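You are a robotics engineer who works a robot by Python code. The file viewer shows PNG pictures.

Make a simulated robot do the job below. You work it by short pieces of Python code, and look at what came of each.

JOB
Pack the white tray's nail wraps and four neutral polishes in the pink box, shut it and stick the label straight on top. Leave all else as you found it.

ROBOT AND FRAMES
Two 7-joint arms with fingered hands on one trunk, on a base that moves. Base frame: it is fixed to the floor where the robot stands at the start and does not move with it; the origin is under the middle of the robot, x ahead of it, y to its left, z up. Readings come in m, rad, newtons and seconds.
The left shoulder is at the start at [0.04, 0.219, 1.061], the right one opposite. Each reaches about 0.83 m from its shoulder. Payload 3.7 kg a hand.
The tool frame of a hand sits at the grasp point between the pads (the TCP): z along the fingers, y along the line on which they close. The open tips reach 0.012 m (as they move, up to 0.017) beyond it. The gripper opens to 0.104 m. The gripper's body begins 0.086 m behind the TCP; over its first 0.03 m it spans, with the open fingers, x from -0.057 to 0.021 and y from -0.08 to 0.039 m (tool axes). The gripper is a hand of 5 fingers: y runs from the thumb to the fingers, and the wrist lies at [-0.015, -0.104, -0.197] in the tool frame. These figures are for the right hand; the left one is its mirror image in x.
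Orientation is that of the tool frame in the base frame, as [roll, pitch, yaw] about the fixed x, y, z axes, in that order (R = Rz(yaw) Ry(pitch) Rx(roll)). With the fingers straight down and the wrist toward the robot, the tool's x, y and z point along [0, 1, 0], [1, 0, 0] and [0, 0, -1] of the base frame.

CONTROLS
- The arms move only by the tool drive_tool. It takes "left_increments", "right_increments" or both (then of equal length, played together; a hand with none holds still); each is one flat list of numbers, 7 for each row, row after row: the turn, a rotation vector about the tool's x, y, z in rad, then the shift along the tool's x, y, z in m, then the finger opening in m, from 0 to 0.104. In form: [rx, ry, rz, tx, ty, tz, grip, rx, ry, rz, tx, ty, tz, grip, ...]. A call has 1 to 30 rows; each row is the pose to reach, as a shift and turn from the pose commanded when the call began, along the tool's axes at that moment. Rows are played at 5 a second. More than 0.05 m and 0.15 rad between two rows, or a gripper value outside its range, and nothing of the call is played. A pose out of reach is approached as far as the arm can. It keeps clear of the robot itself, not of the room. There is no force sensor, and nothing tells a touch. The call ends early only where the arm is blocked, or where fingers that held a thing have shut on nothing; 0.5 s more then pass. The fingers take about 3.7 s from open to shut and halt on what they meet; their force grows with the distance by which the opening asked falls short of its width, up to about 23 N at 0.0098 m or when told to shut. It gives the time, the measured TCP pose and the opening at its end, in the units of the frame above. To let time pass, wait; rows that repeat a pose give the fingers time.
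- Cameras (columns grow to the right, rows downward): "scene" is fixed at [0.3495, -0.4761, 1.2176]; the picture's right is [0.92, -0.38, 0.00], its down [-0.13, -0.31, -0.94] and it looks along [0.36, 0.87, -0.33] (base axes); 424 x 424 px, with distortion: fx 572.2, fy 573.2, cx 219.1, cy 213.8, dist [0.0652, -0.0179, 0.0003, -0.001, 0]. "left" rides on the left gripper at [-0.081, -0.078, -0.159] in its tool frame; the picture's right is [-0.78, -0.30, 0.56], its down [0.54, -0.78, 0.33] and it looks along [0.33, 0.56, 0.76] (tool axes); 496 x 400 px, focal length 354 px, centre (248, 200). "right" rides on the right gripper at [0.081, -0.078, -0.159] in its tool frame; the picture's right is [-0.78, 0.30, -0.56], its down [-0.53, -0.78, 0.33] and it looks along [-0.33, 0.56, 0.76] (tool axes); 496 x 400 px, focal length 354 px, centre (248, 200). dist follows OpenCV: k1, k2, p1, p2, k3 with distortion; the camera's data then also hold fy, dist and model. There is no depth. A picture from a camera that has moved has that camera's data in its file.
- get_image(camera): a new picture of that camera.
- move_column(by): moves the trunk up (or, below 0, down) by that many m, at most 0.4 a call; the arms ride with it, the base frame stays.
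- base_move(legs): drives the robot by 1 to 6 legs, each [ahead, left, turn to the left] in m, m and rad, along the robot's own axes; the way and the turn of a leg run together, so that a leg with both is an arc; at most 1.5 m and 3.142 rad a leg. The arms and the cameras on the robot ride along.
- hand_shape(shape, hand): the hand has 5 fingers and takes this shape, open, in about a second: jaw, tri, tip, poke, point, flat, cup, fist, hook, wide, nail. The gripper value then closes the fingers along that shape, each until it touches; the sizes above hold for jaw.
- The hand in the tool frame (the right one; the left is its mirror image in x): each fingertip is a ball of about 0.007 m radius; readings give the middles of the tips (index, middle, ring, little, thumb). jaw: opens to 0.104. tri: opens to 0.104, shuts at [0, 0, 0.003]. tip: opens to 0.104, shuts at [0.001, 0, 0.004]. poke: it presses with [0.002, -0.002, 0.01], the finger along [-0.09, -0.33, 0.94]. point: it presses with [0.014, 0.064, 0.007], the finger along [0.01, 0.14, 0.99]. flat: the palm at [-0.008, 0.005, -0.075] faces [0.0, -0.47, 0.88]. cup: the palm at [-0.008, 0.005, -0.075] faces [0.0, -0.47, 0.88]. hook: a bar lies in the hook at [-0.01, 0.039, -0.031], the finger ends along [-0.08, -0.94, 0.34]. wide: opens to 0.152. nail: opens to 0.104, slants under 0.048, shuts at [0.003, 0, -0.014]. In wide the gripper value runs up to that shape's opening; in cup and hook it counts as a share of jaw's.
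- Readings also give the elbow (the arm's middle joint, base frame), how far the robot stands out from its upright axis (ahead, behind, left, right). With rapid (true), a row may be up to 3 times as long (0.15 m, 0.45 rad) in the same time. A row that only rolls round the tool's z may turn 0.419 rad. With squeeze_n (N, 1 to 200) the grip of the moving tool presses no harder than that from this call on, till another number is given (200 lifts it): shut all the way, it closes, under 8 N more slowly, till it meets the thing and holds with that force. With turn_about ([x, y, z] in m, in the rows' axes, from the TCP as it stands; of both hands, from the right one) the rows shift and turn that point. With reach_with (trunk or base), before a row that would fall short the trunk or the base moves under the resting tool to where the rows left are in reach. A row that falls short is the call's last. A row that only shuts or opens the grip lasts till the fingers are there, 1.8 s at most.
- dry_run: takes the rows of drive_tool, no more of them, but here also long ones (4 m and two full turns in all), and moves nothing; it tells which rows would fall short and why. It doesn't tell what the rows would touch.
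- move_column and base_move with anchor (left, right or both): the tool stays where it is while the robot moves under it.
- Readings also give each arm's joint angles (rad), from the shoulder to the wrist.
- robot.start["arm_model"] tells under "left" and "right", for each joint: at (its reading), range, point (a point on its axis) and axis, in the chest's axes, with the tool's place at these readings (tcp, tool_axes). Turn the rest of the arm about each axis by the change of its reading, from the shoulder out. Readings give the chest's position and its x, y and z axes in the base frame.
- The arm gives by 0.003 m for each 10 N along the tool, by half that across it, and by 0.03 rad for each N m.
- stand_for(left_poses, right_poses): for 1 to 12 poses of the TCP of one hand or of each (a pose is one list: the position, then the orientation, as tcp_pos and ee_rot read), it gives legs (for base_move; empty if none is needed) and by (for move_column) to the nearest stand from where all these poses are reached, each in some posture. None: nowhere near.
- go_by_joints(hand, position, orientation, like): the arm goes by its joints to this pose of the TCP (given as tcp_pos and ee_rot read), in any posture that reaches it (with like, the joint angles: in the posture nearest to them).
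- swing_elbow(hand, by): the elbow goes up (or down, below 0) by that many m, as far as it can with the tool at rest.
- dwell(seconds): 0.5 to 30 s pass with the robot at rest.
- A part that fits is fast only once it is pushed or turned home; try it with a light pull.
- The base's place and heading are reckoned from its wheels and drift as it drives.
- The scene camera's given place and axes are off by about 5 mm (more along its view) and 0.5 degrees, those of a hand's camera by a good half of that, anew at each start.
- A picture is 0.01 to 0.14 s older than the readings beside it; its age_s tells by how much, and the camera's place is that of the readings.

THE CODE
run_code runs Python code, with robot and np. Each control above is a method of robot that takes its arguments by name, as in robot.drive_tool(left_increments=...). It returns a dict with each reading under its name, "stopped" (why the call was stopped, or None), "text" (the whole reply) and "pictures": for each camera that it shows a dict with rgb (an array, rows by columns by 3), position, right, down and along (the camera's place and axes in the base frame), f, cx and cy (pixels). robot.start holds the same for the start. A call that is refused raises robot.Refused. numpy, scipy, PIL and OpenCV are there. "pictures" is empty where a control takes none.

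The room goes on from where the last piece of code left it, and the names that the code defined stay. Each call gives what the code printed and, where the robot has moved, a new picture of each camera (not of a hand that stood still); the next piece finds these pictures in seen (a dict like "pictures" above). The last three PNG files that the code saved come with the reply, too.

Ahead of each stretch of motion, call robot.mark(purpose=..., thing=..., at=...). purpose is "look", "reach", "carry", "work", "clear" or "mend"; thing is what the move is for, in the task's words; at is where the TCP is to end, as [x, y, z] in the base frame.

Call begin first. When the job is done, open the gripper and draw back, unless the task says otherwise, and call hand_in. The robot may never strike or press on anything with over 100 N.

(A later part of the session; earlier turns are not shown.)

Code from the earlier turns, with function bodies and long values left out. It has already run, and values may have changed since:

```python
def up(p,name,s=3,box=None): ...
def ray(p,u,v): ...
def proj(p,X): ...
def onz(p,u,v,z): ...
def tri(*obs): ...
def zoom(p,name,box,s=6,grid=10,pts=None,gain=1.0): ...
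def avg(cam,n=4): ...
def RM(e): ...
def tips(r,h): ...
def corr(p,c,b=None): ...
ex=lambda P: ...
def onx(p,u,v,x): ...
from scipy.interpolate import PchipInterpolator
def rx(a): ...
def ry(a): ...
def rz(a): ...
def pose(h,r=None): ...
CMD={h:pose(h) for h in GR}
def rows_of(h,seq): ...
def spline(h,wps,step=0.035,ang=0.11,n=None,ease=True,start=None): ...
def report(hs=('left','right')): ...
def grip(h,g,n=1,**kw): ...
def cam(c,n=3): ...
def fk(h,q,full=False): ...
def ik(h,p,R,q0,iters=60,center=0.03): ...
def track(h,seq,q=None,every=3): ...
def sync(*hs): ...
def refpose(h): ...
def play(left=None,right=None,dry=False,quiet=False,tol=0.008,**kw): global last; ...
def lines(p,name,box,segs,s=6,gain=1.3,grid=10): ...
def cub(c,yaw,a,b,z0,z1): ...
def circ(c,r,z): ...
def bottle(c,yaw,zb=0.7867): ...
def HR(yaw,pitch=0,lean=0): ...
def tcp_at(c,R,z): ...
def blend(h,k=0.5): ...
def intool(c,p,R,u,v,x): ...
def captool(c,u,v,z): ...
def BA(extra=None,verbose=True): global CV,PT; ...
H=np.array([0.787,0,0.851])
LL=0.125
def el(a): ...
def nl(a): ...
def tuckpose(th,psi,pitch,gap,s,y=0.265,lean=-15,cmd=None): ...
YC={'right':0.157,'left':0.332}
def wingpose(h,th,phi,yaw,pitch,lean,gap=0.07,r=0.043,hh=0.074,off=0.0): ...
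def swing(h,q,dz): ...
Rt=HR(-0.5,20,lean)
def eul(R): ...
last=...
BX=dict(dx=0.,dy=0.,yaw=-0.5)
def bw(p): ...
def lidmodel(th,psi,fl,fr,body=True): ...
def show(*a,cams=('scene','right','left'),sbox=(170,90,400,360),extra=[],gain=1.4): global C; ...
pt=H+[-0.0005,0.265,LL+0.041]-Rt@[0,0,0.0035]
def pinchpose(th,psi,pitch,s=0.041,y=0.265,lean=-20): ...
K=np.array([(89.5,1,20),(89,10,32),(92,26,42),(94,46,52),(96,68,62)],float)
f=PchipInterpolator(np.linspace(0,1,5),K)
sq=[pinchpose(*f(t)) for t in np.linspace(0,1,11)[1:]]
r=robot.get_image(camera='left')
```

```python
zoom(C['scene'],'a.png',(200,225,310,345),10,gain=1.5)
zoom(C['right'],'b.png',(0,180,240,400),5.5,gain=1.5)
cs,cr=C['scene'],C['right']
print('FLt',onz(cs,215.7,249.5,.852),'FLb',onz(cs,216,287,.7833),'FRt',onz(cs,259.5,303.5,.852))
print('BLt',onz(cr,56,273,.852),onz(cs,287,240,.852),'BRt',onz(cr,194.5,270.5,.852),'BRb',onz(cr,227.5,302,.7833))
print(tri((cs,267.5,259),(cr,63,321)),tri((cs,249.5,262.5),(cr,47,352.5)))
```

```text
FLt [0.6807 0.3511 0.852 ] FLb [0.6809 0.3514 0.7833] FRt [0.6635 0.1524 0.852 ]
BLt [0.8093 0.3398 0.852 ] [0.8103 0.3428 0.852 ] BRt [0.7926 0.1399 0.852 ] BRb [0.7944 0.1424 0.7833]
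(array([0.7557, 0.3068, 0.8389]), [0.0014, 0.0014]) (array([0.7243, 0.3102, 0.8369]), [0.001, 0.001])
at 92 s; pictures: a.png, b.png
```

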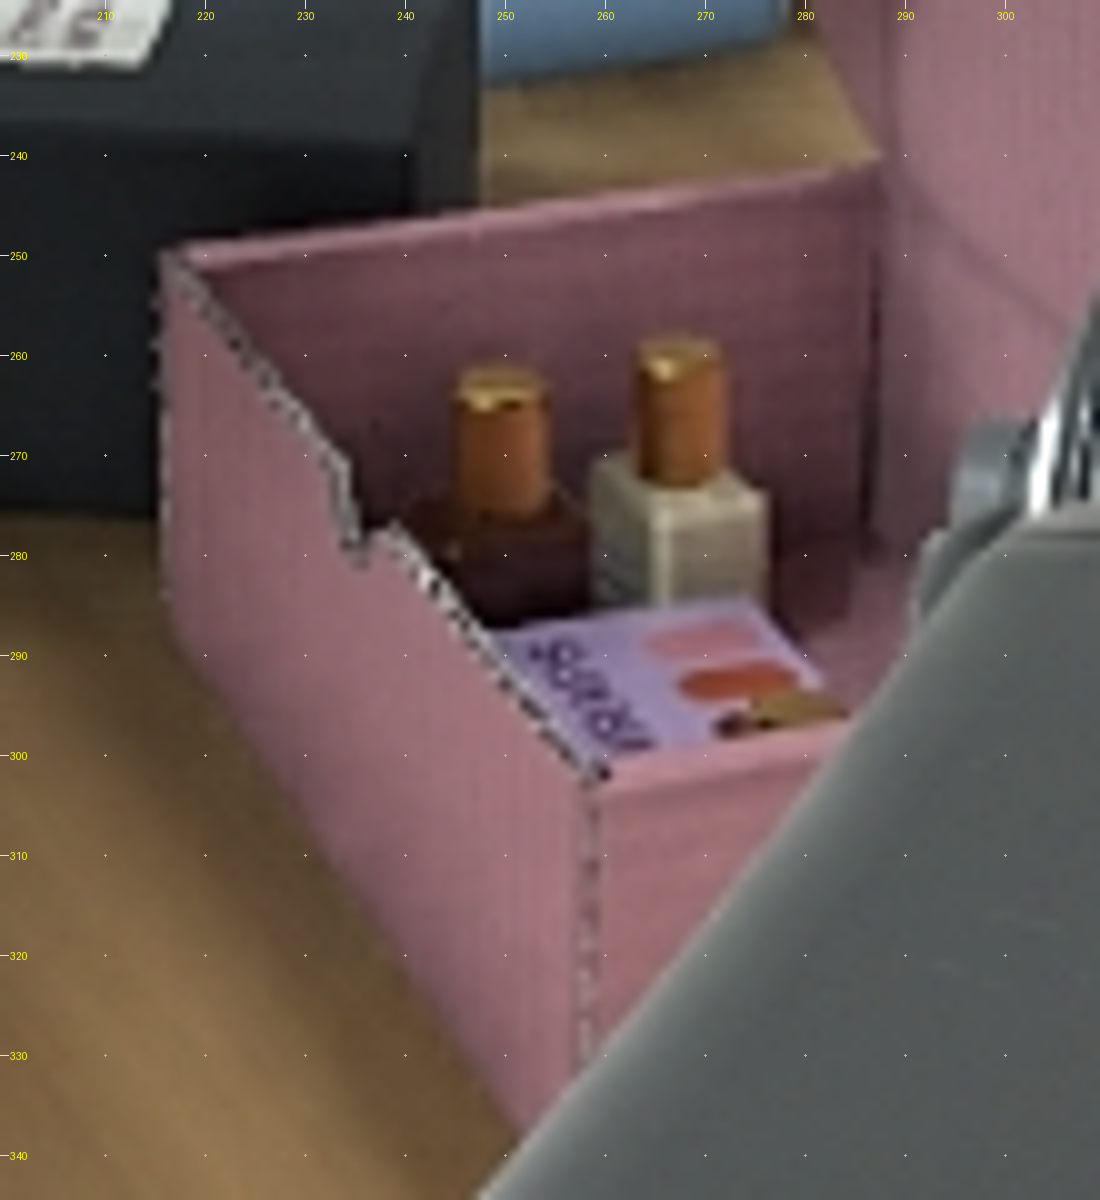

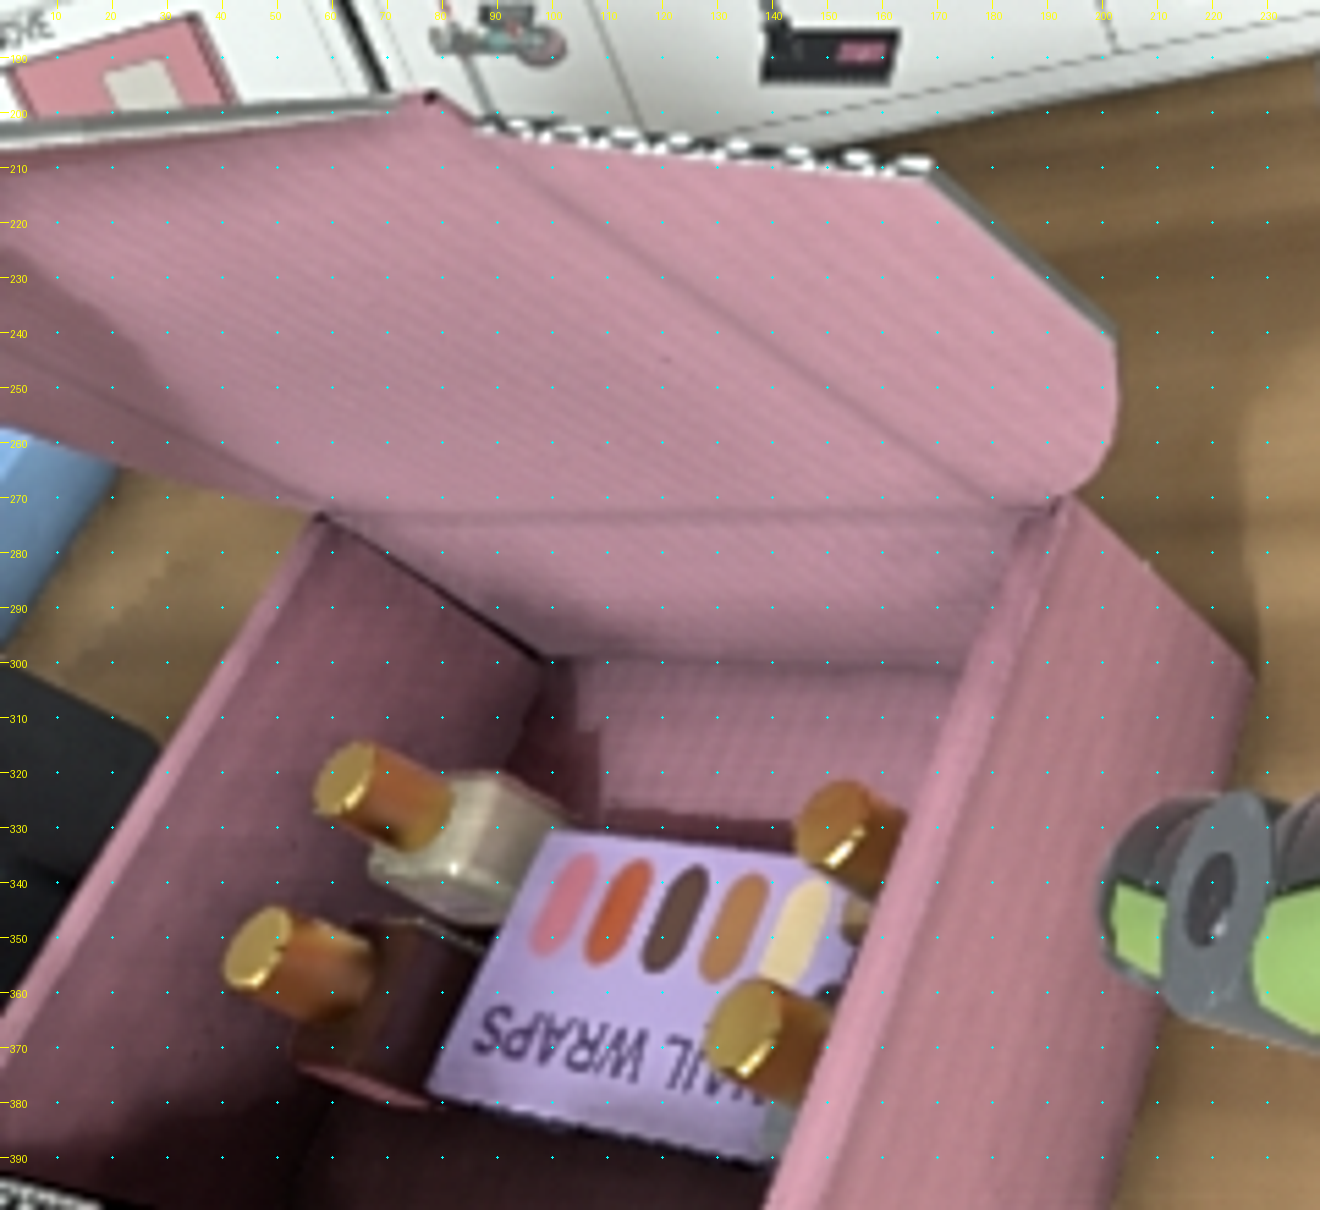

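```python
BX.update(dx=0.013,dy=0.001,yaw=-5)
p,R=pose('left'); print(R.T@(C['left']['raw']['position']-p))
print(refpose('left')[0],p,CMD['left'][0],fk('left',last['left_joint angles'])[0])
show(85,39,0,0)
```

```text
[-0.081  -0.0781 -0.159 ]
[0.7614 0.2662 0.9968] [0.7594 0.2665 1.0043] [0.761  0.2662 0.9961] [0.7583 0.2663 1.0046]
at 92 s; pictures: scene, a.png, b.png, c.png
```

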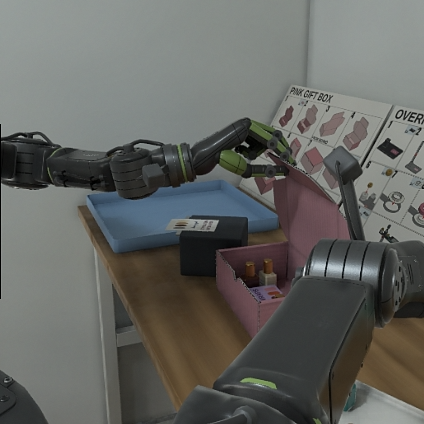

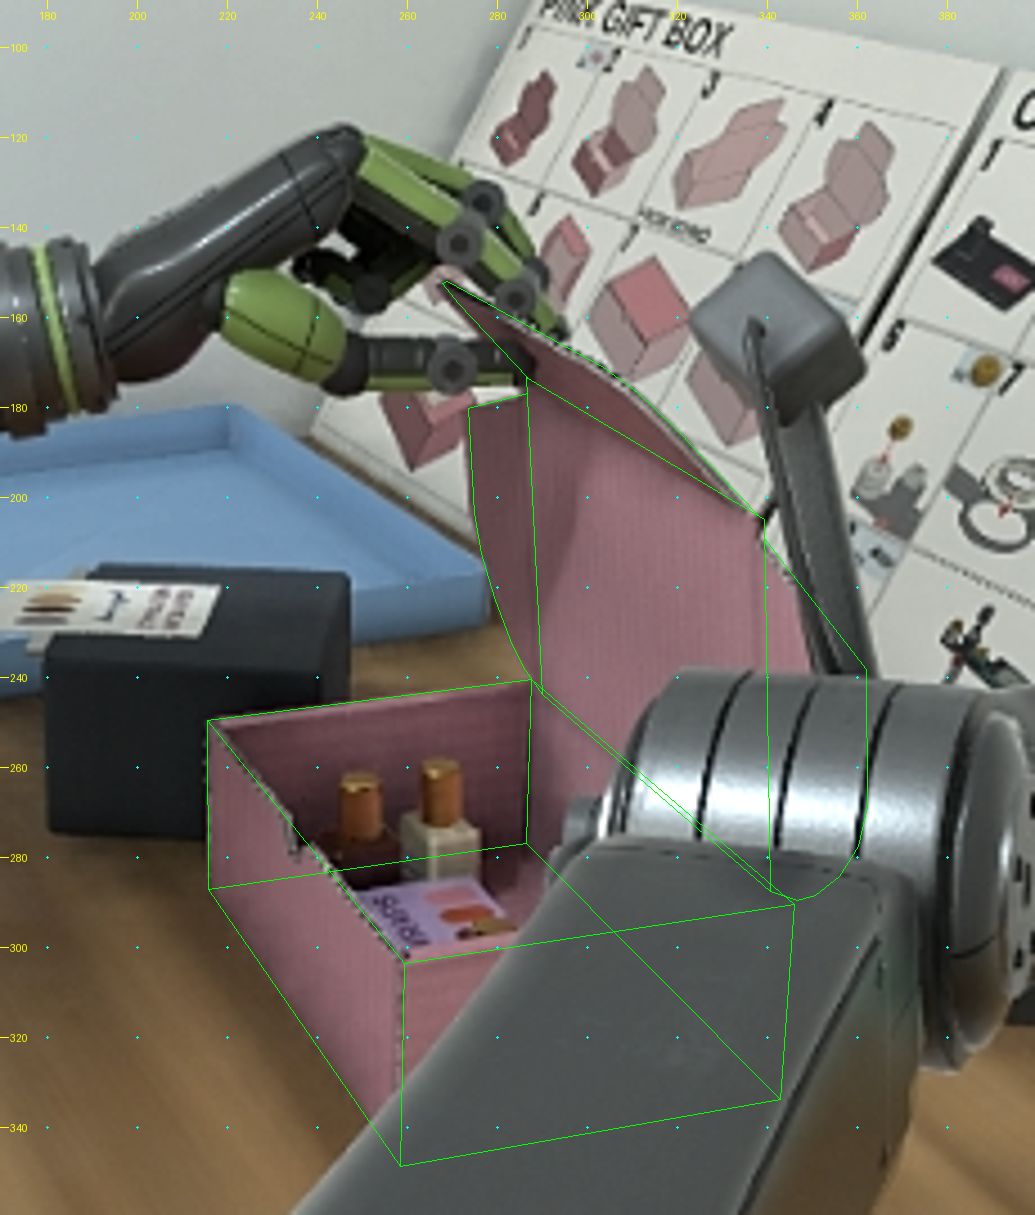

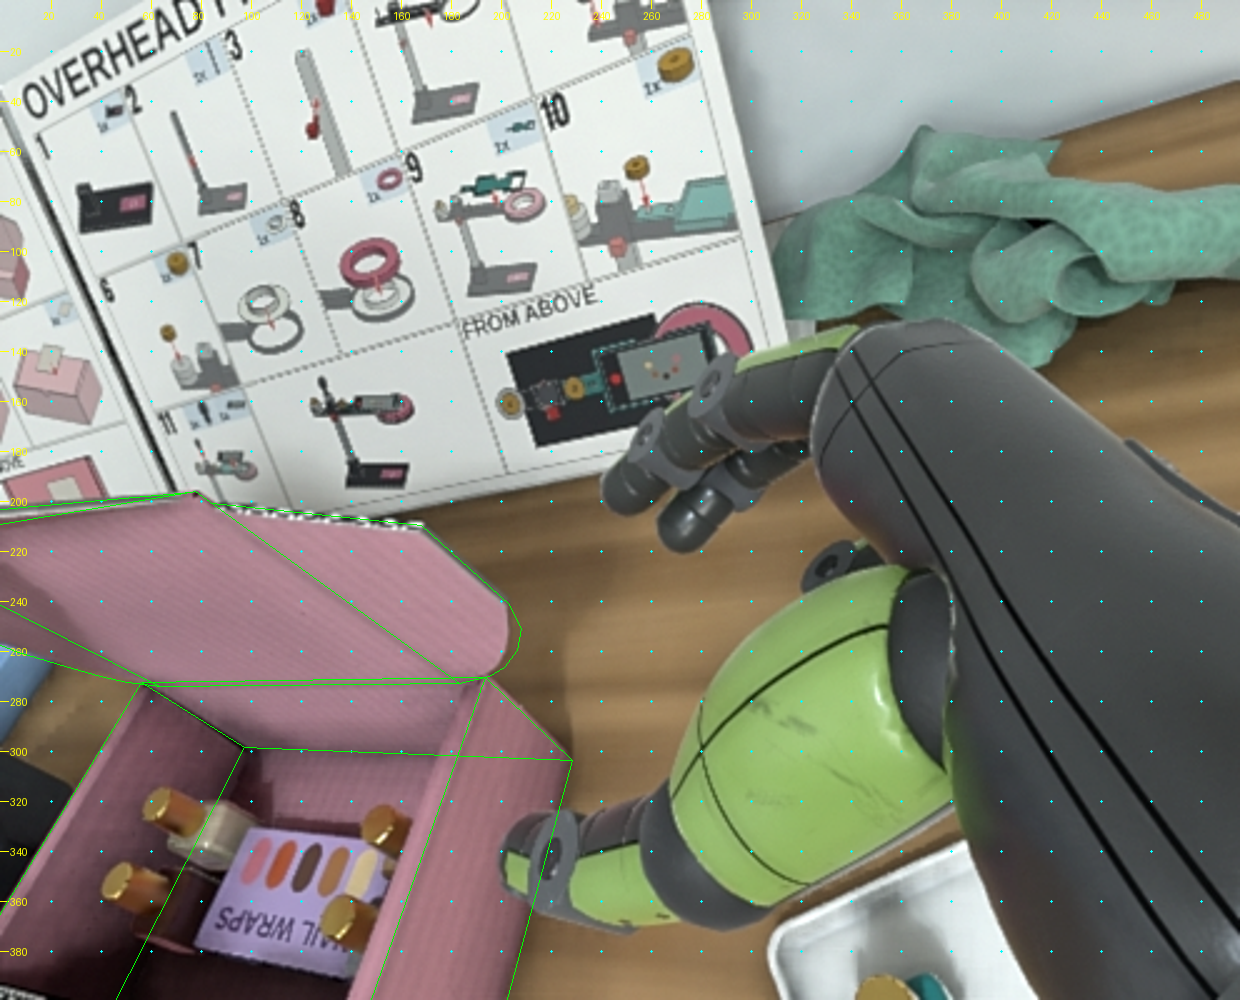

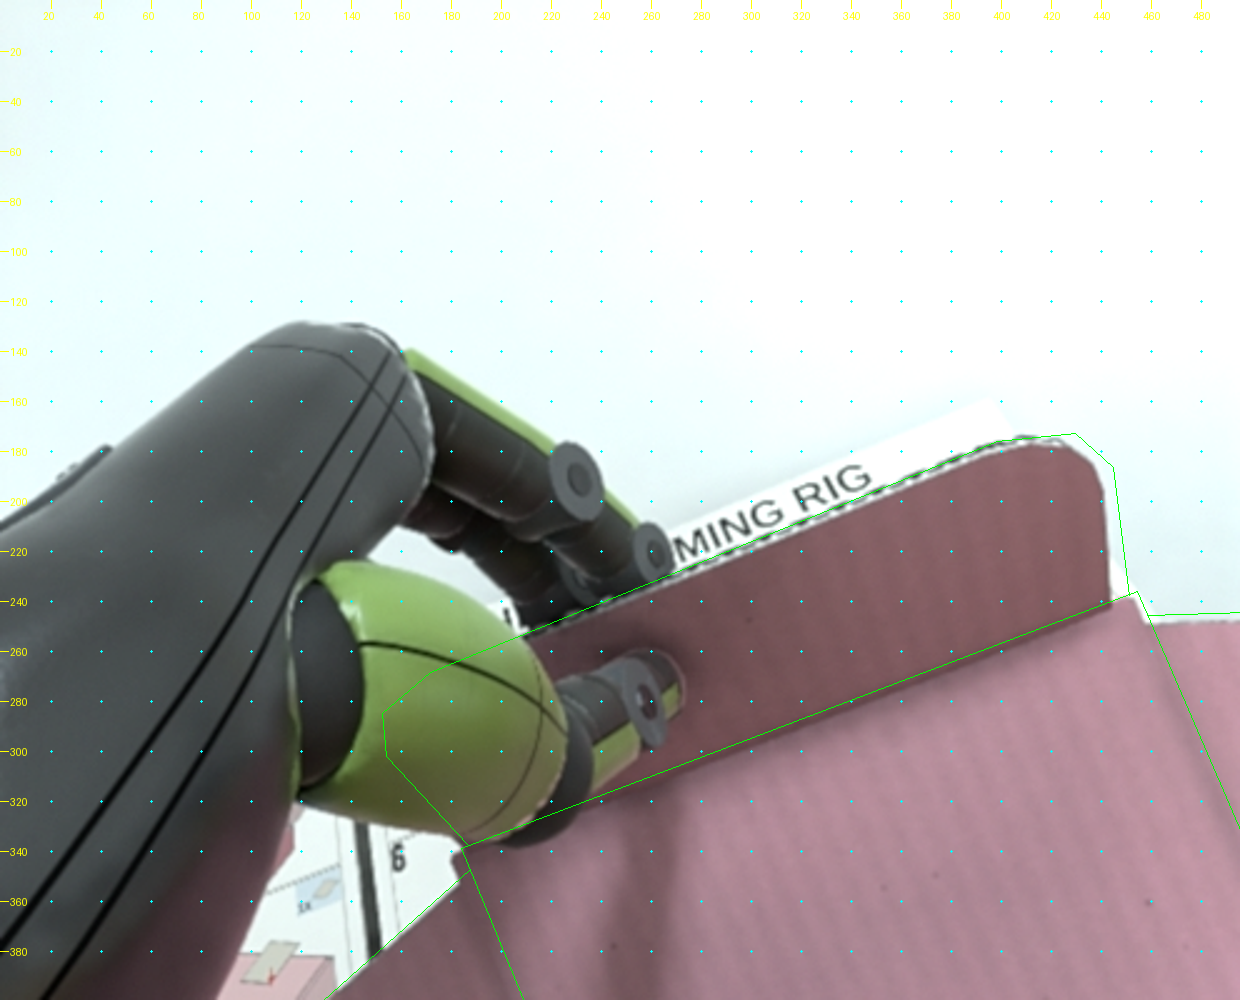

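```python
def tuckframe(th,psi): return bw(H+[0,0.245,0]+LL*el(th)), rz(BX['yaw'])@ry(-(90-th+psi))
pm,Rm=pose('left'); c0,F0=tuckframe(85,39); Rc=CMD['left'][1]
def rigid(th,psi,dz):
    c,F=tuckframe(th,psi); D=F@F0.T; return (c+D@(pm-c0)+[0,0,dz],D@Rc,0.0)
sq=[rigid(85+9*t,39+27*t,-0.001) for t in np.linspace(0,1,7)[1:]]
track('left',sq,every=5)
robot.mark(purpose="work",thing="pink box's front flap",at=list(map(float,sq[-1][0])))
play(left=sq,tol=0.01)
print(last['left_fingertips'])
show(94,66,0,0,cams=('scene','right'))
```

```text
0 [ 1.08  0.78 -1.24  1.99 -0.53 -0.84  1.78] 0.0 elbow [0.41 0.61 0.96] wrist [0.55 0.35 0.98]
5 [ 0.86  0.68 -1.11  1.82 -1.15 -0.75  2.08] 0.0 elbow [0.4  0.58 0.9 ] wrist [0.58 0.35 0.92]
>> left joints allow a turn about the tool's z of: [2.443, -2.967]
left tcp [0.77   0.2638 0.9963] err mm [-1.6 -1.6  4. ] rot err [ 0.  -0.3 -0.4] gap 0.0011 q [0.932, 0.709, -1.196, 1.834, -1.131, -0.799, 2.119] elbow [0.4062, 0.5892, 0.9182]
[[-0.0054, 0.0072, 0.0043], [0.0084, 0.0056, 0.0033], [0.0253, -0.005, -0.067], [0.0364, -0.0053, -0.0702], [0.0009, -0.0054, 0.0018]]
at 94 s; pictures: scene, left, a.png, b.png
```

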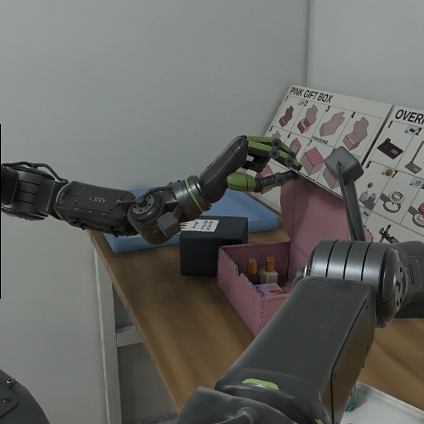

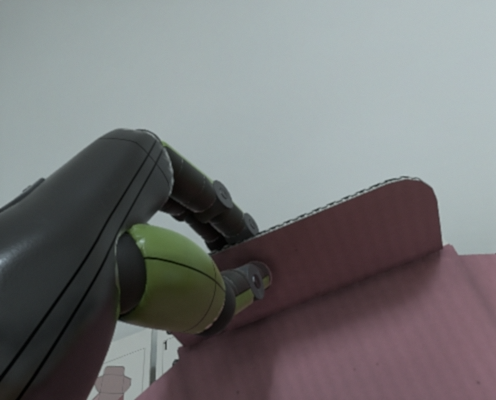

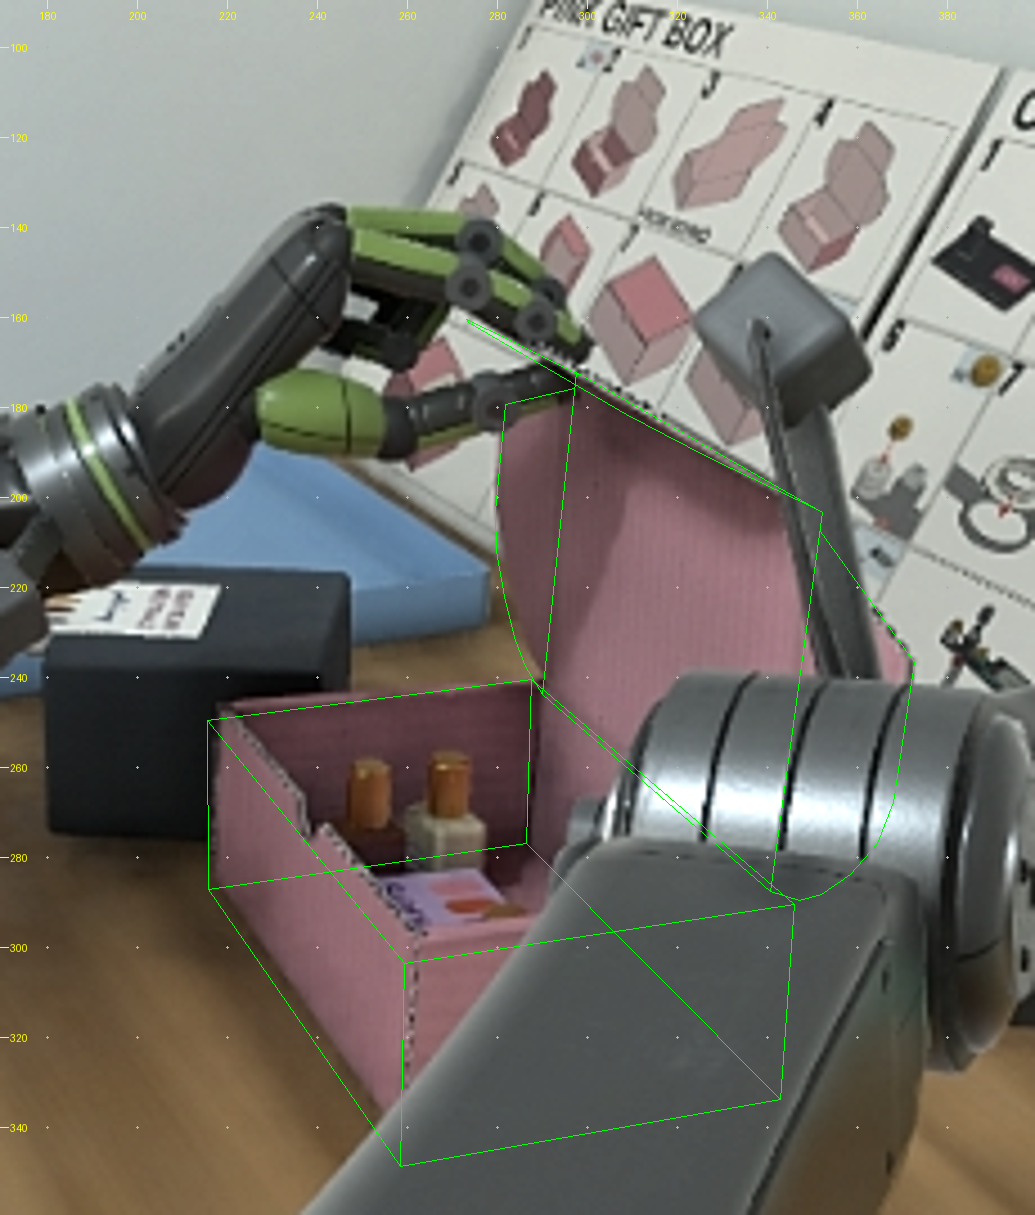

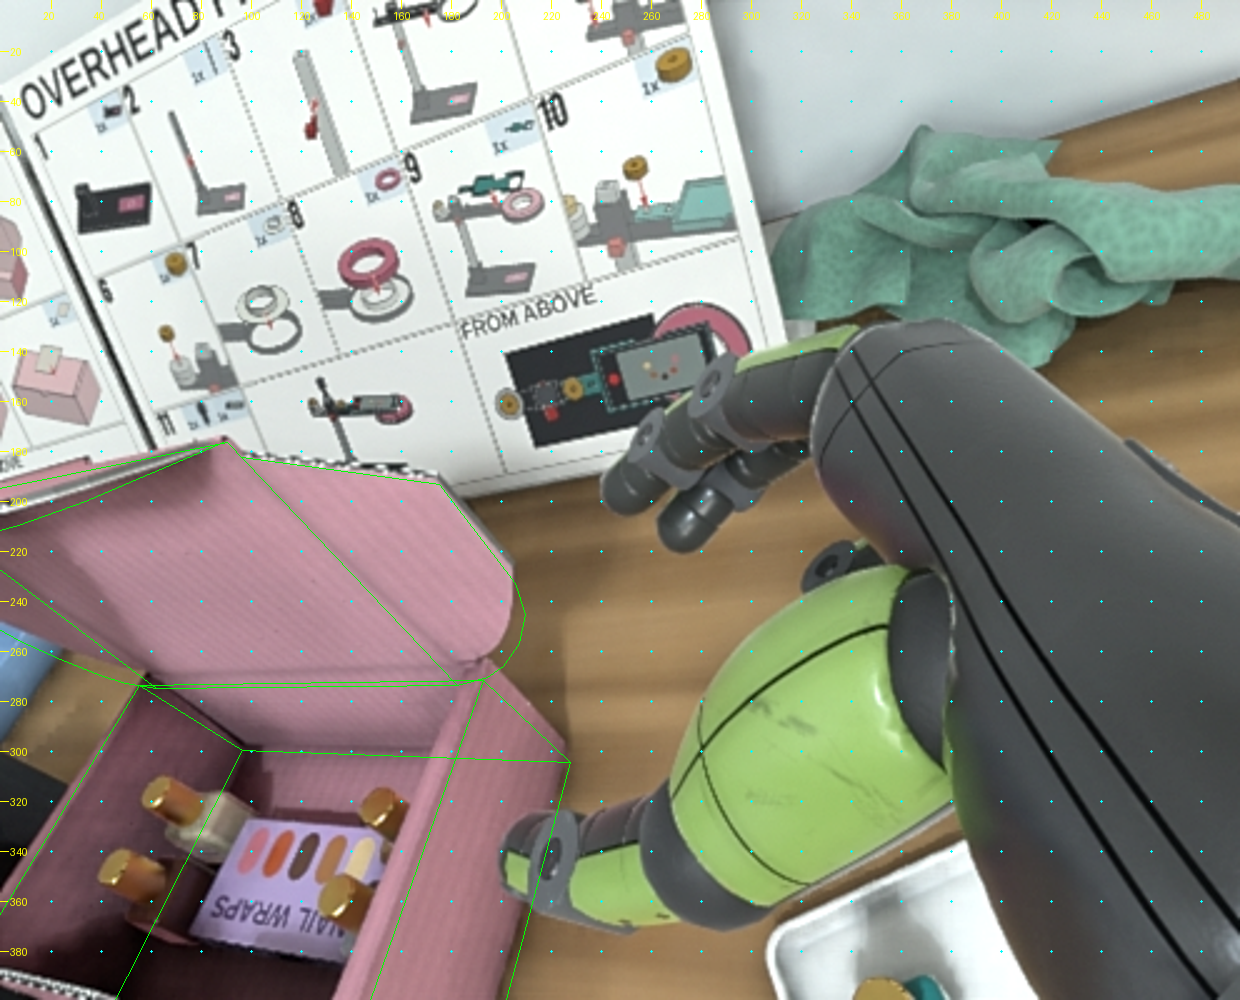

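```python
sqL=[rigid(94-6.5*t,66-4.5*t,-0.001+0.001*t) for t in np.linspace(0,1,6)[1:]]
def wingpose(h,th,phi,yaw,pitch=0,lean=55,gap=0.07,r=0.043,hh=0.074,off=0.0):
    sg=-1 if h=='right' else 1; f=np.radians(phi); ey=np.array([0,sg,0.])
    e=np.cos(f)*ey-np.sin(f)*nl(th); n=np.cos(f)*nl(th)+np.sin(f)*ey
    F=H+[0,YC[h],0]+hh*el(th)+r*e+(0.0085+off)*n; R=HR(-sg*yaw,pitch,-sg*lean)
    F=F+n*abs(0.009*R[:,0]@n)
    return (bw(F-R@[0,gap/2+0.007,0.004]),rz(BX['yaw'])@R,gap)
blend('right',0.5)
w0=wingpose('right',90,0,-2,r=0.044,off=0.008)
wm=wingpose('right',90,0,-3,lean=57,r=0.08,off=0.008)
sqR=spline('right',[wm,w0],n=7)
print([s[0] for s in sqR])
robot.mark(purpose="reach",thing="pink box's right side flap",at=list(map(float,w0[0])))
play(left=sqL,right=sqR,tol=0.01)
show(87.5,61.5,0,0,cams=('scene','right'))
```

```text
[array([0.7444, 0.0446, 0.933 ]), array([0.7504, 0.0525, 0.9305]), array([0.7571, 0.0647, 0.9279]), array([0.7605, 0.0793, 0.9272]), array([0.7621, 0.0931, 0.9272]), array([0.7627, 0.1029, 0.9272]), array([0.7628, 0.1093, 0.9273])]
>> left joints allow a turn about the tool's z of: [2.443, -2.967]
>> right joints allow a turn about the tool's z of: [2.269, -0.175]
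left tcp [0.7565 0.2669 0.9932] err mm [-0.4  0.2  1.1] rot err [ 0.  -0.1  0. ] gap 0.0018 q [0.897, 0.724, -1.196, 1.871, -1.183, -0.834, 2.124] elbow [0.3995, 0.5941, 0.9105]
right tcp [0.7627 0.1093 0.9271] err mm [-0.1 -0.  -0.2] rot err [0.  0.1 0.1] gap 0.0713 q [1.321, 0.796, -1.323, 1.676, -1.977, 0.576, -1.7] elbow [0.4292, -0.2504, 1.0066]
at 96 s; pictures: scene, right, left, a.png, b.png
```

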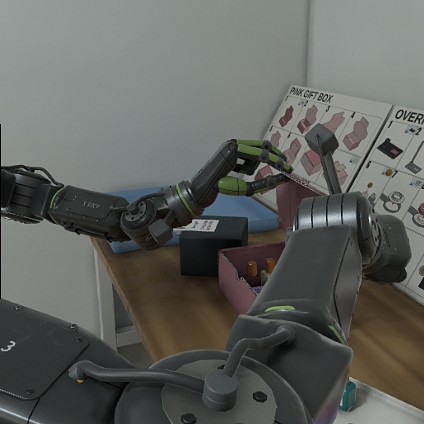

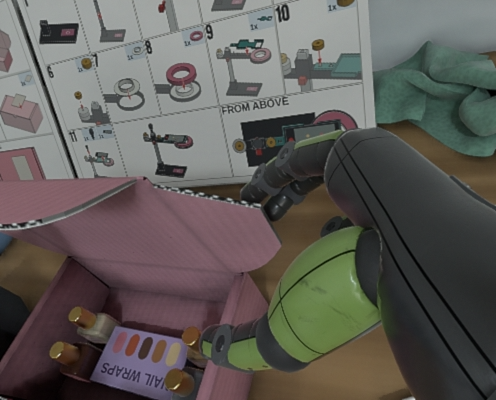

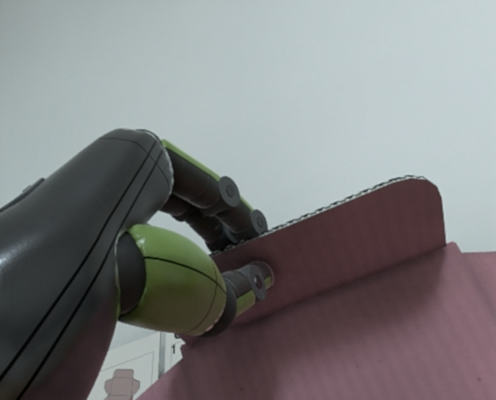

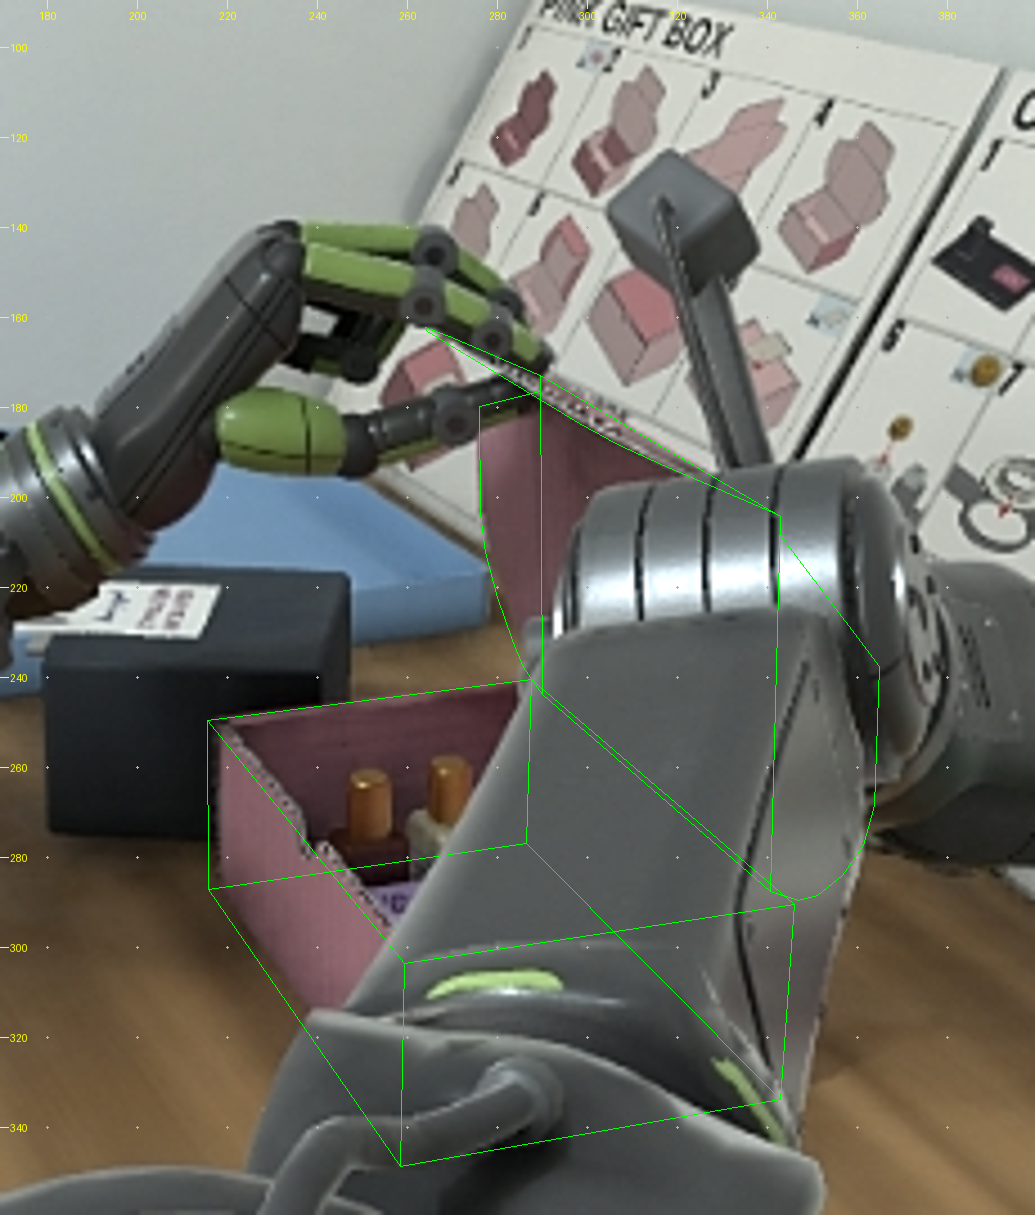

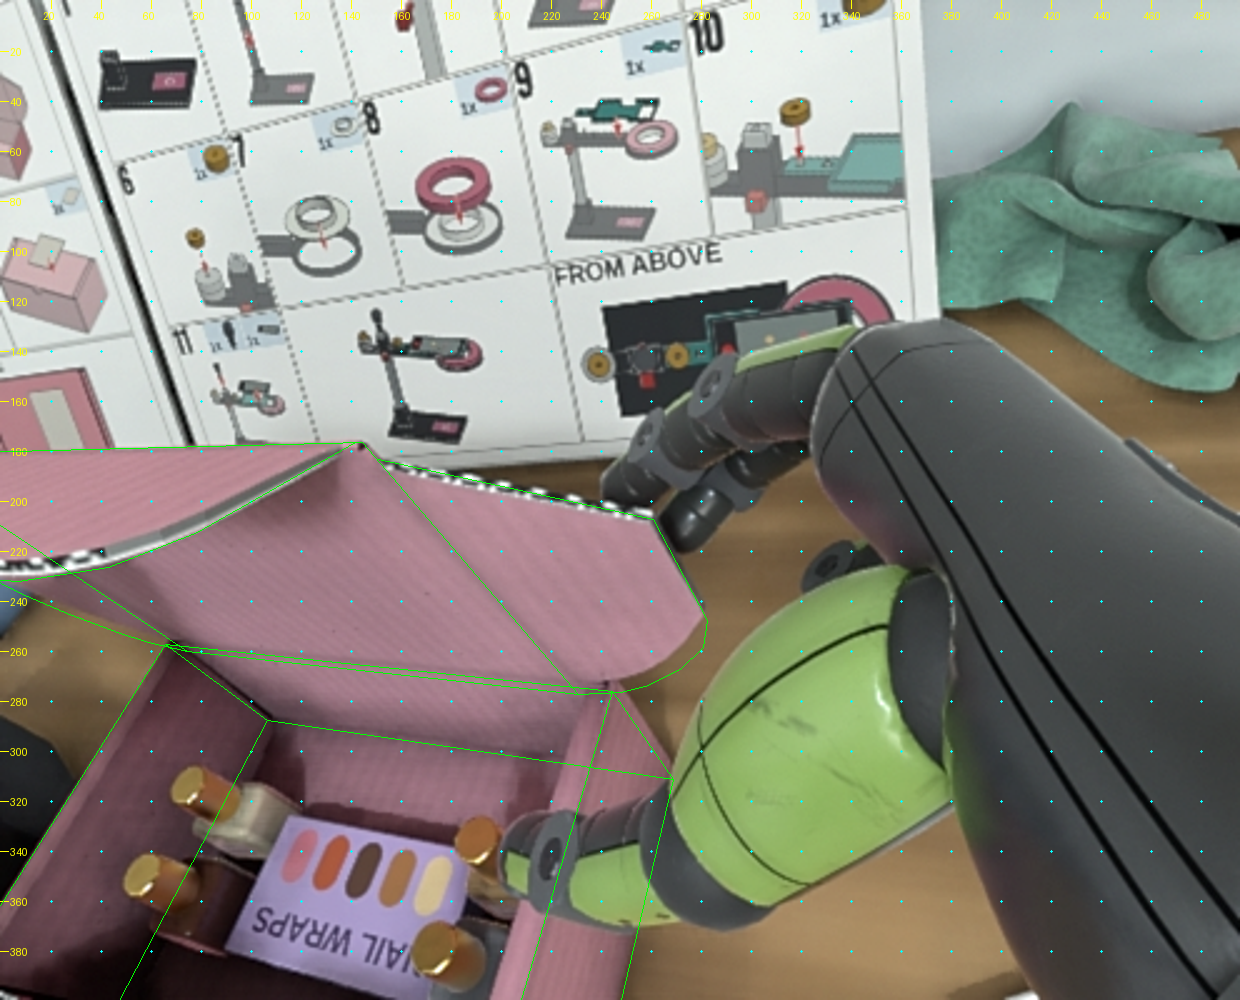

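```python
BX.update(dx=0.016,dy=0.0,yaw=-5)
sw=[wingpose('right',86.3,108*t,-2+10*t,r=0.044-0.005*t) for t in np.linspace(0,1,12)]
robot.mark(purpose="work",thing="pink box's right side flap",at=list(map(float,sw[-1][0])))
play(right=sw,tol=0.005)
show(86.3,61,0,108)
```

```text
STOPPED None clock: 98.5
left_tcp_pos: [0.7549, 0.2649, 0.9946]
left_ee_rot: [1.694, 0.072, 1.207]
left_finger_gap: 0.0015
left_shape: tri
left_fingertips: [[-0.0063, 0.0049, 0.0048], [0.0073, 0.0074, 0.0035], [0.0253, -0.005, -0.067], [0.0364, -0.0053, -0.0702], [0.0027, -0.0069, 0.0019]]
left_joint angles: [0.899, 0.73, -1.194, 1.88, -1.178, -0.831, 2.122]
left_elbow: [0.4018, 0.5944, 0.9119]
right_tcp_pos: [0.7107, 0.1414, 0.9257]
right_ee_rot: [3.136, -0.962, 1.607]
right_finger_gap: 0.0729
right_shape: tri
right_fingertips: [[0.0093, 0.0452, 0.0043], [-0.0087, 0.0434, 0.0036], [-0.0249, -0.0079, -0.0561], [-0.0372, -0.0091, -0.062], [0.0001, -0.0428, 0.0023]]
right_joint angles: [1.333, 0.813, -1.361, 1.796, -1.899, 0.552, -1.773]
right_elbow: [0.4271, -0.2593, 1.007]
right joints allow a turn about the tool's z of: [2.618, -0.175]
trunk travel left (down, up): [-0.298, 0.174]
robot x, y, heading: [0.1602, 0.1772, -0.003]
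stands out: [0.623, 0.4, 0.488, 0.508]
chest position: [0.1617, 0.1763, 1.059]
chest axes: [[1.0, -0.0005, -0.001], [0.0005, 1.0, 0.0014], [0.001, -0.0014, 1.0]]
right tcp [0.7107 0.1414 0.9257] err mm [ 3.1 -8.3  1.2] rot err [ 0.1 -0.2 -1.2] gap 0.0729 q [1.333, 0.813, -1.361, 1.796, -1.899, 0.552, -1.773] elbow [0.4271, -0.2593, 1.007]
Traceback (most recent call last):
  File "code49", line 5, in <module>
    play(right=sw,tol=0.005)
    ~~~~^^^^^^^^^^^^^^^^^^^^
  File "code15", line 22, in play
    raise RuntimeError('stopped')
RuntimeError: stopped
at 98 s; pictures: scene, right
```

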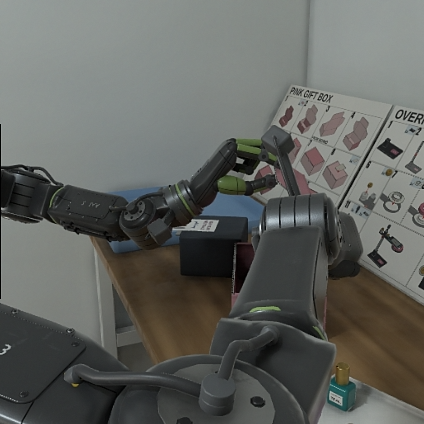

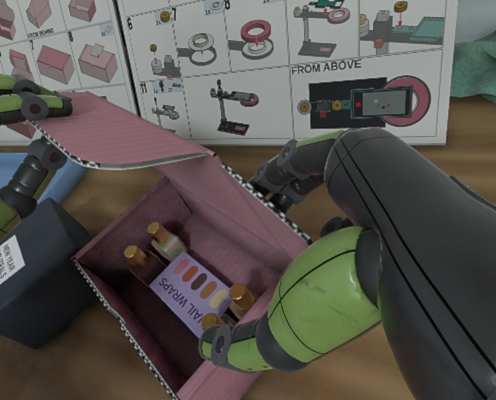

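```python
C={c:cam(c) for c in ('scene','right','left')}
zoom(C['right'],'a.png',(0,60,340,400),4.2,gain=1.6,grid=20)
zoom(C['left'],'b.png',(0,0,496,400),2.8,gain=1.5,grid=20)
zoom(C['scene'],'c.png',(170,110,380,340),5,gain=1.5,grid=20)
```

```text
at 98 s; pictures: a.png, b.png, c.png
```

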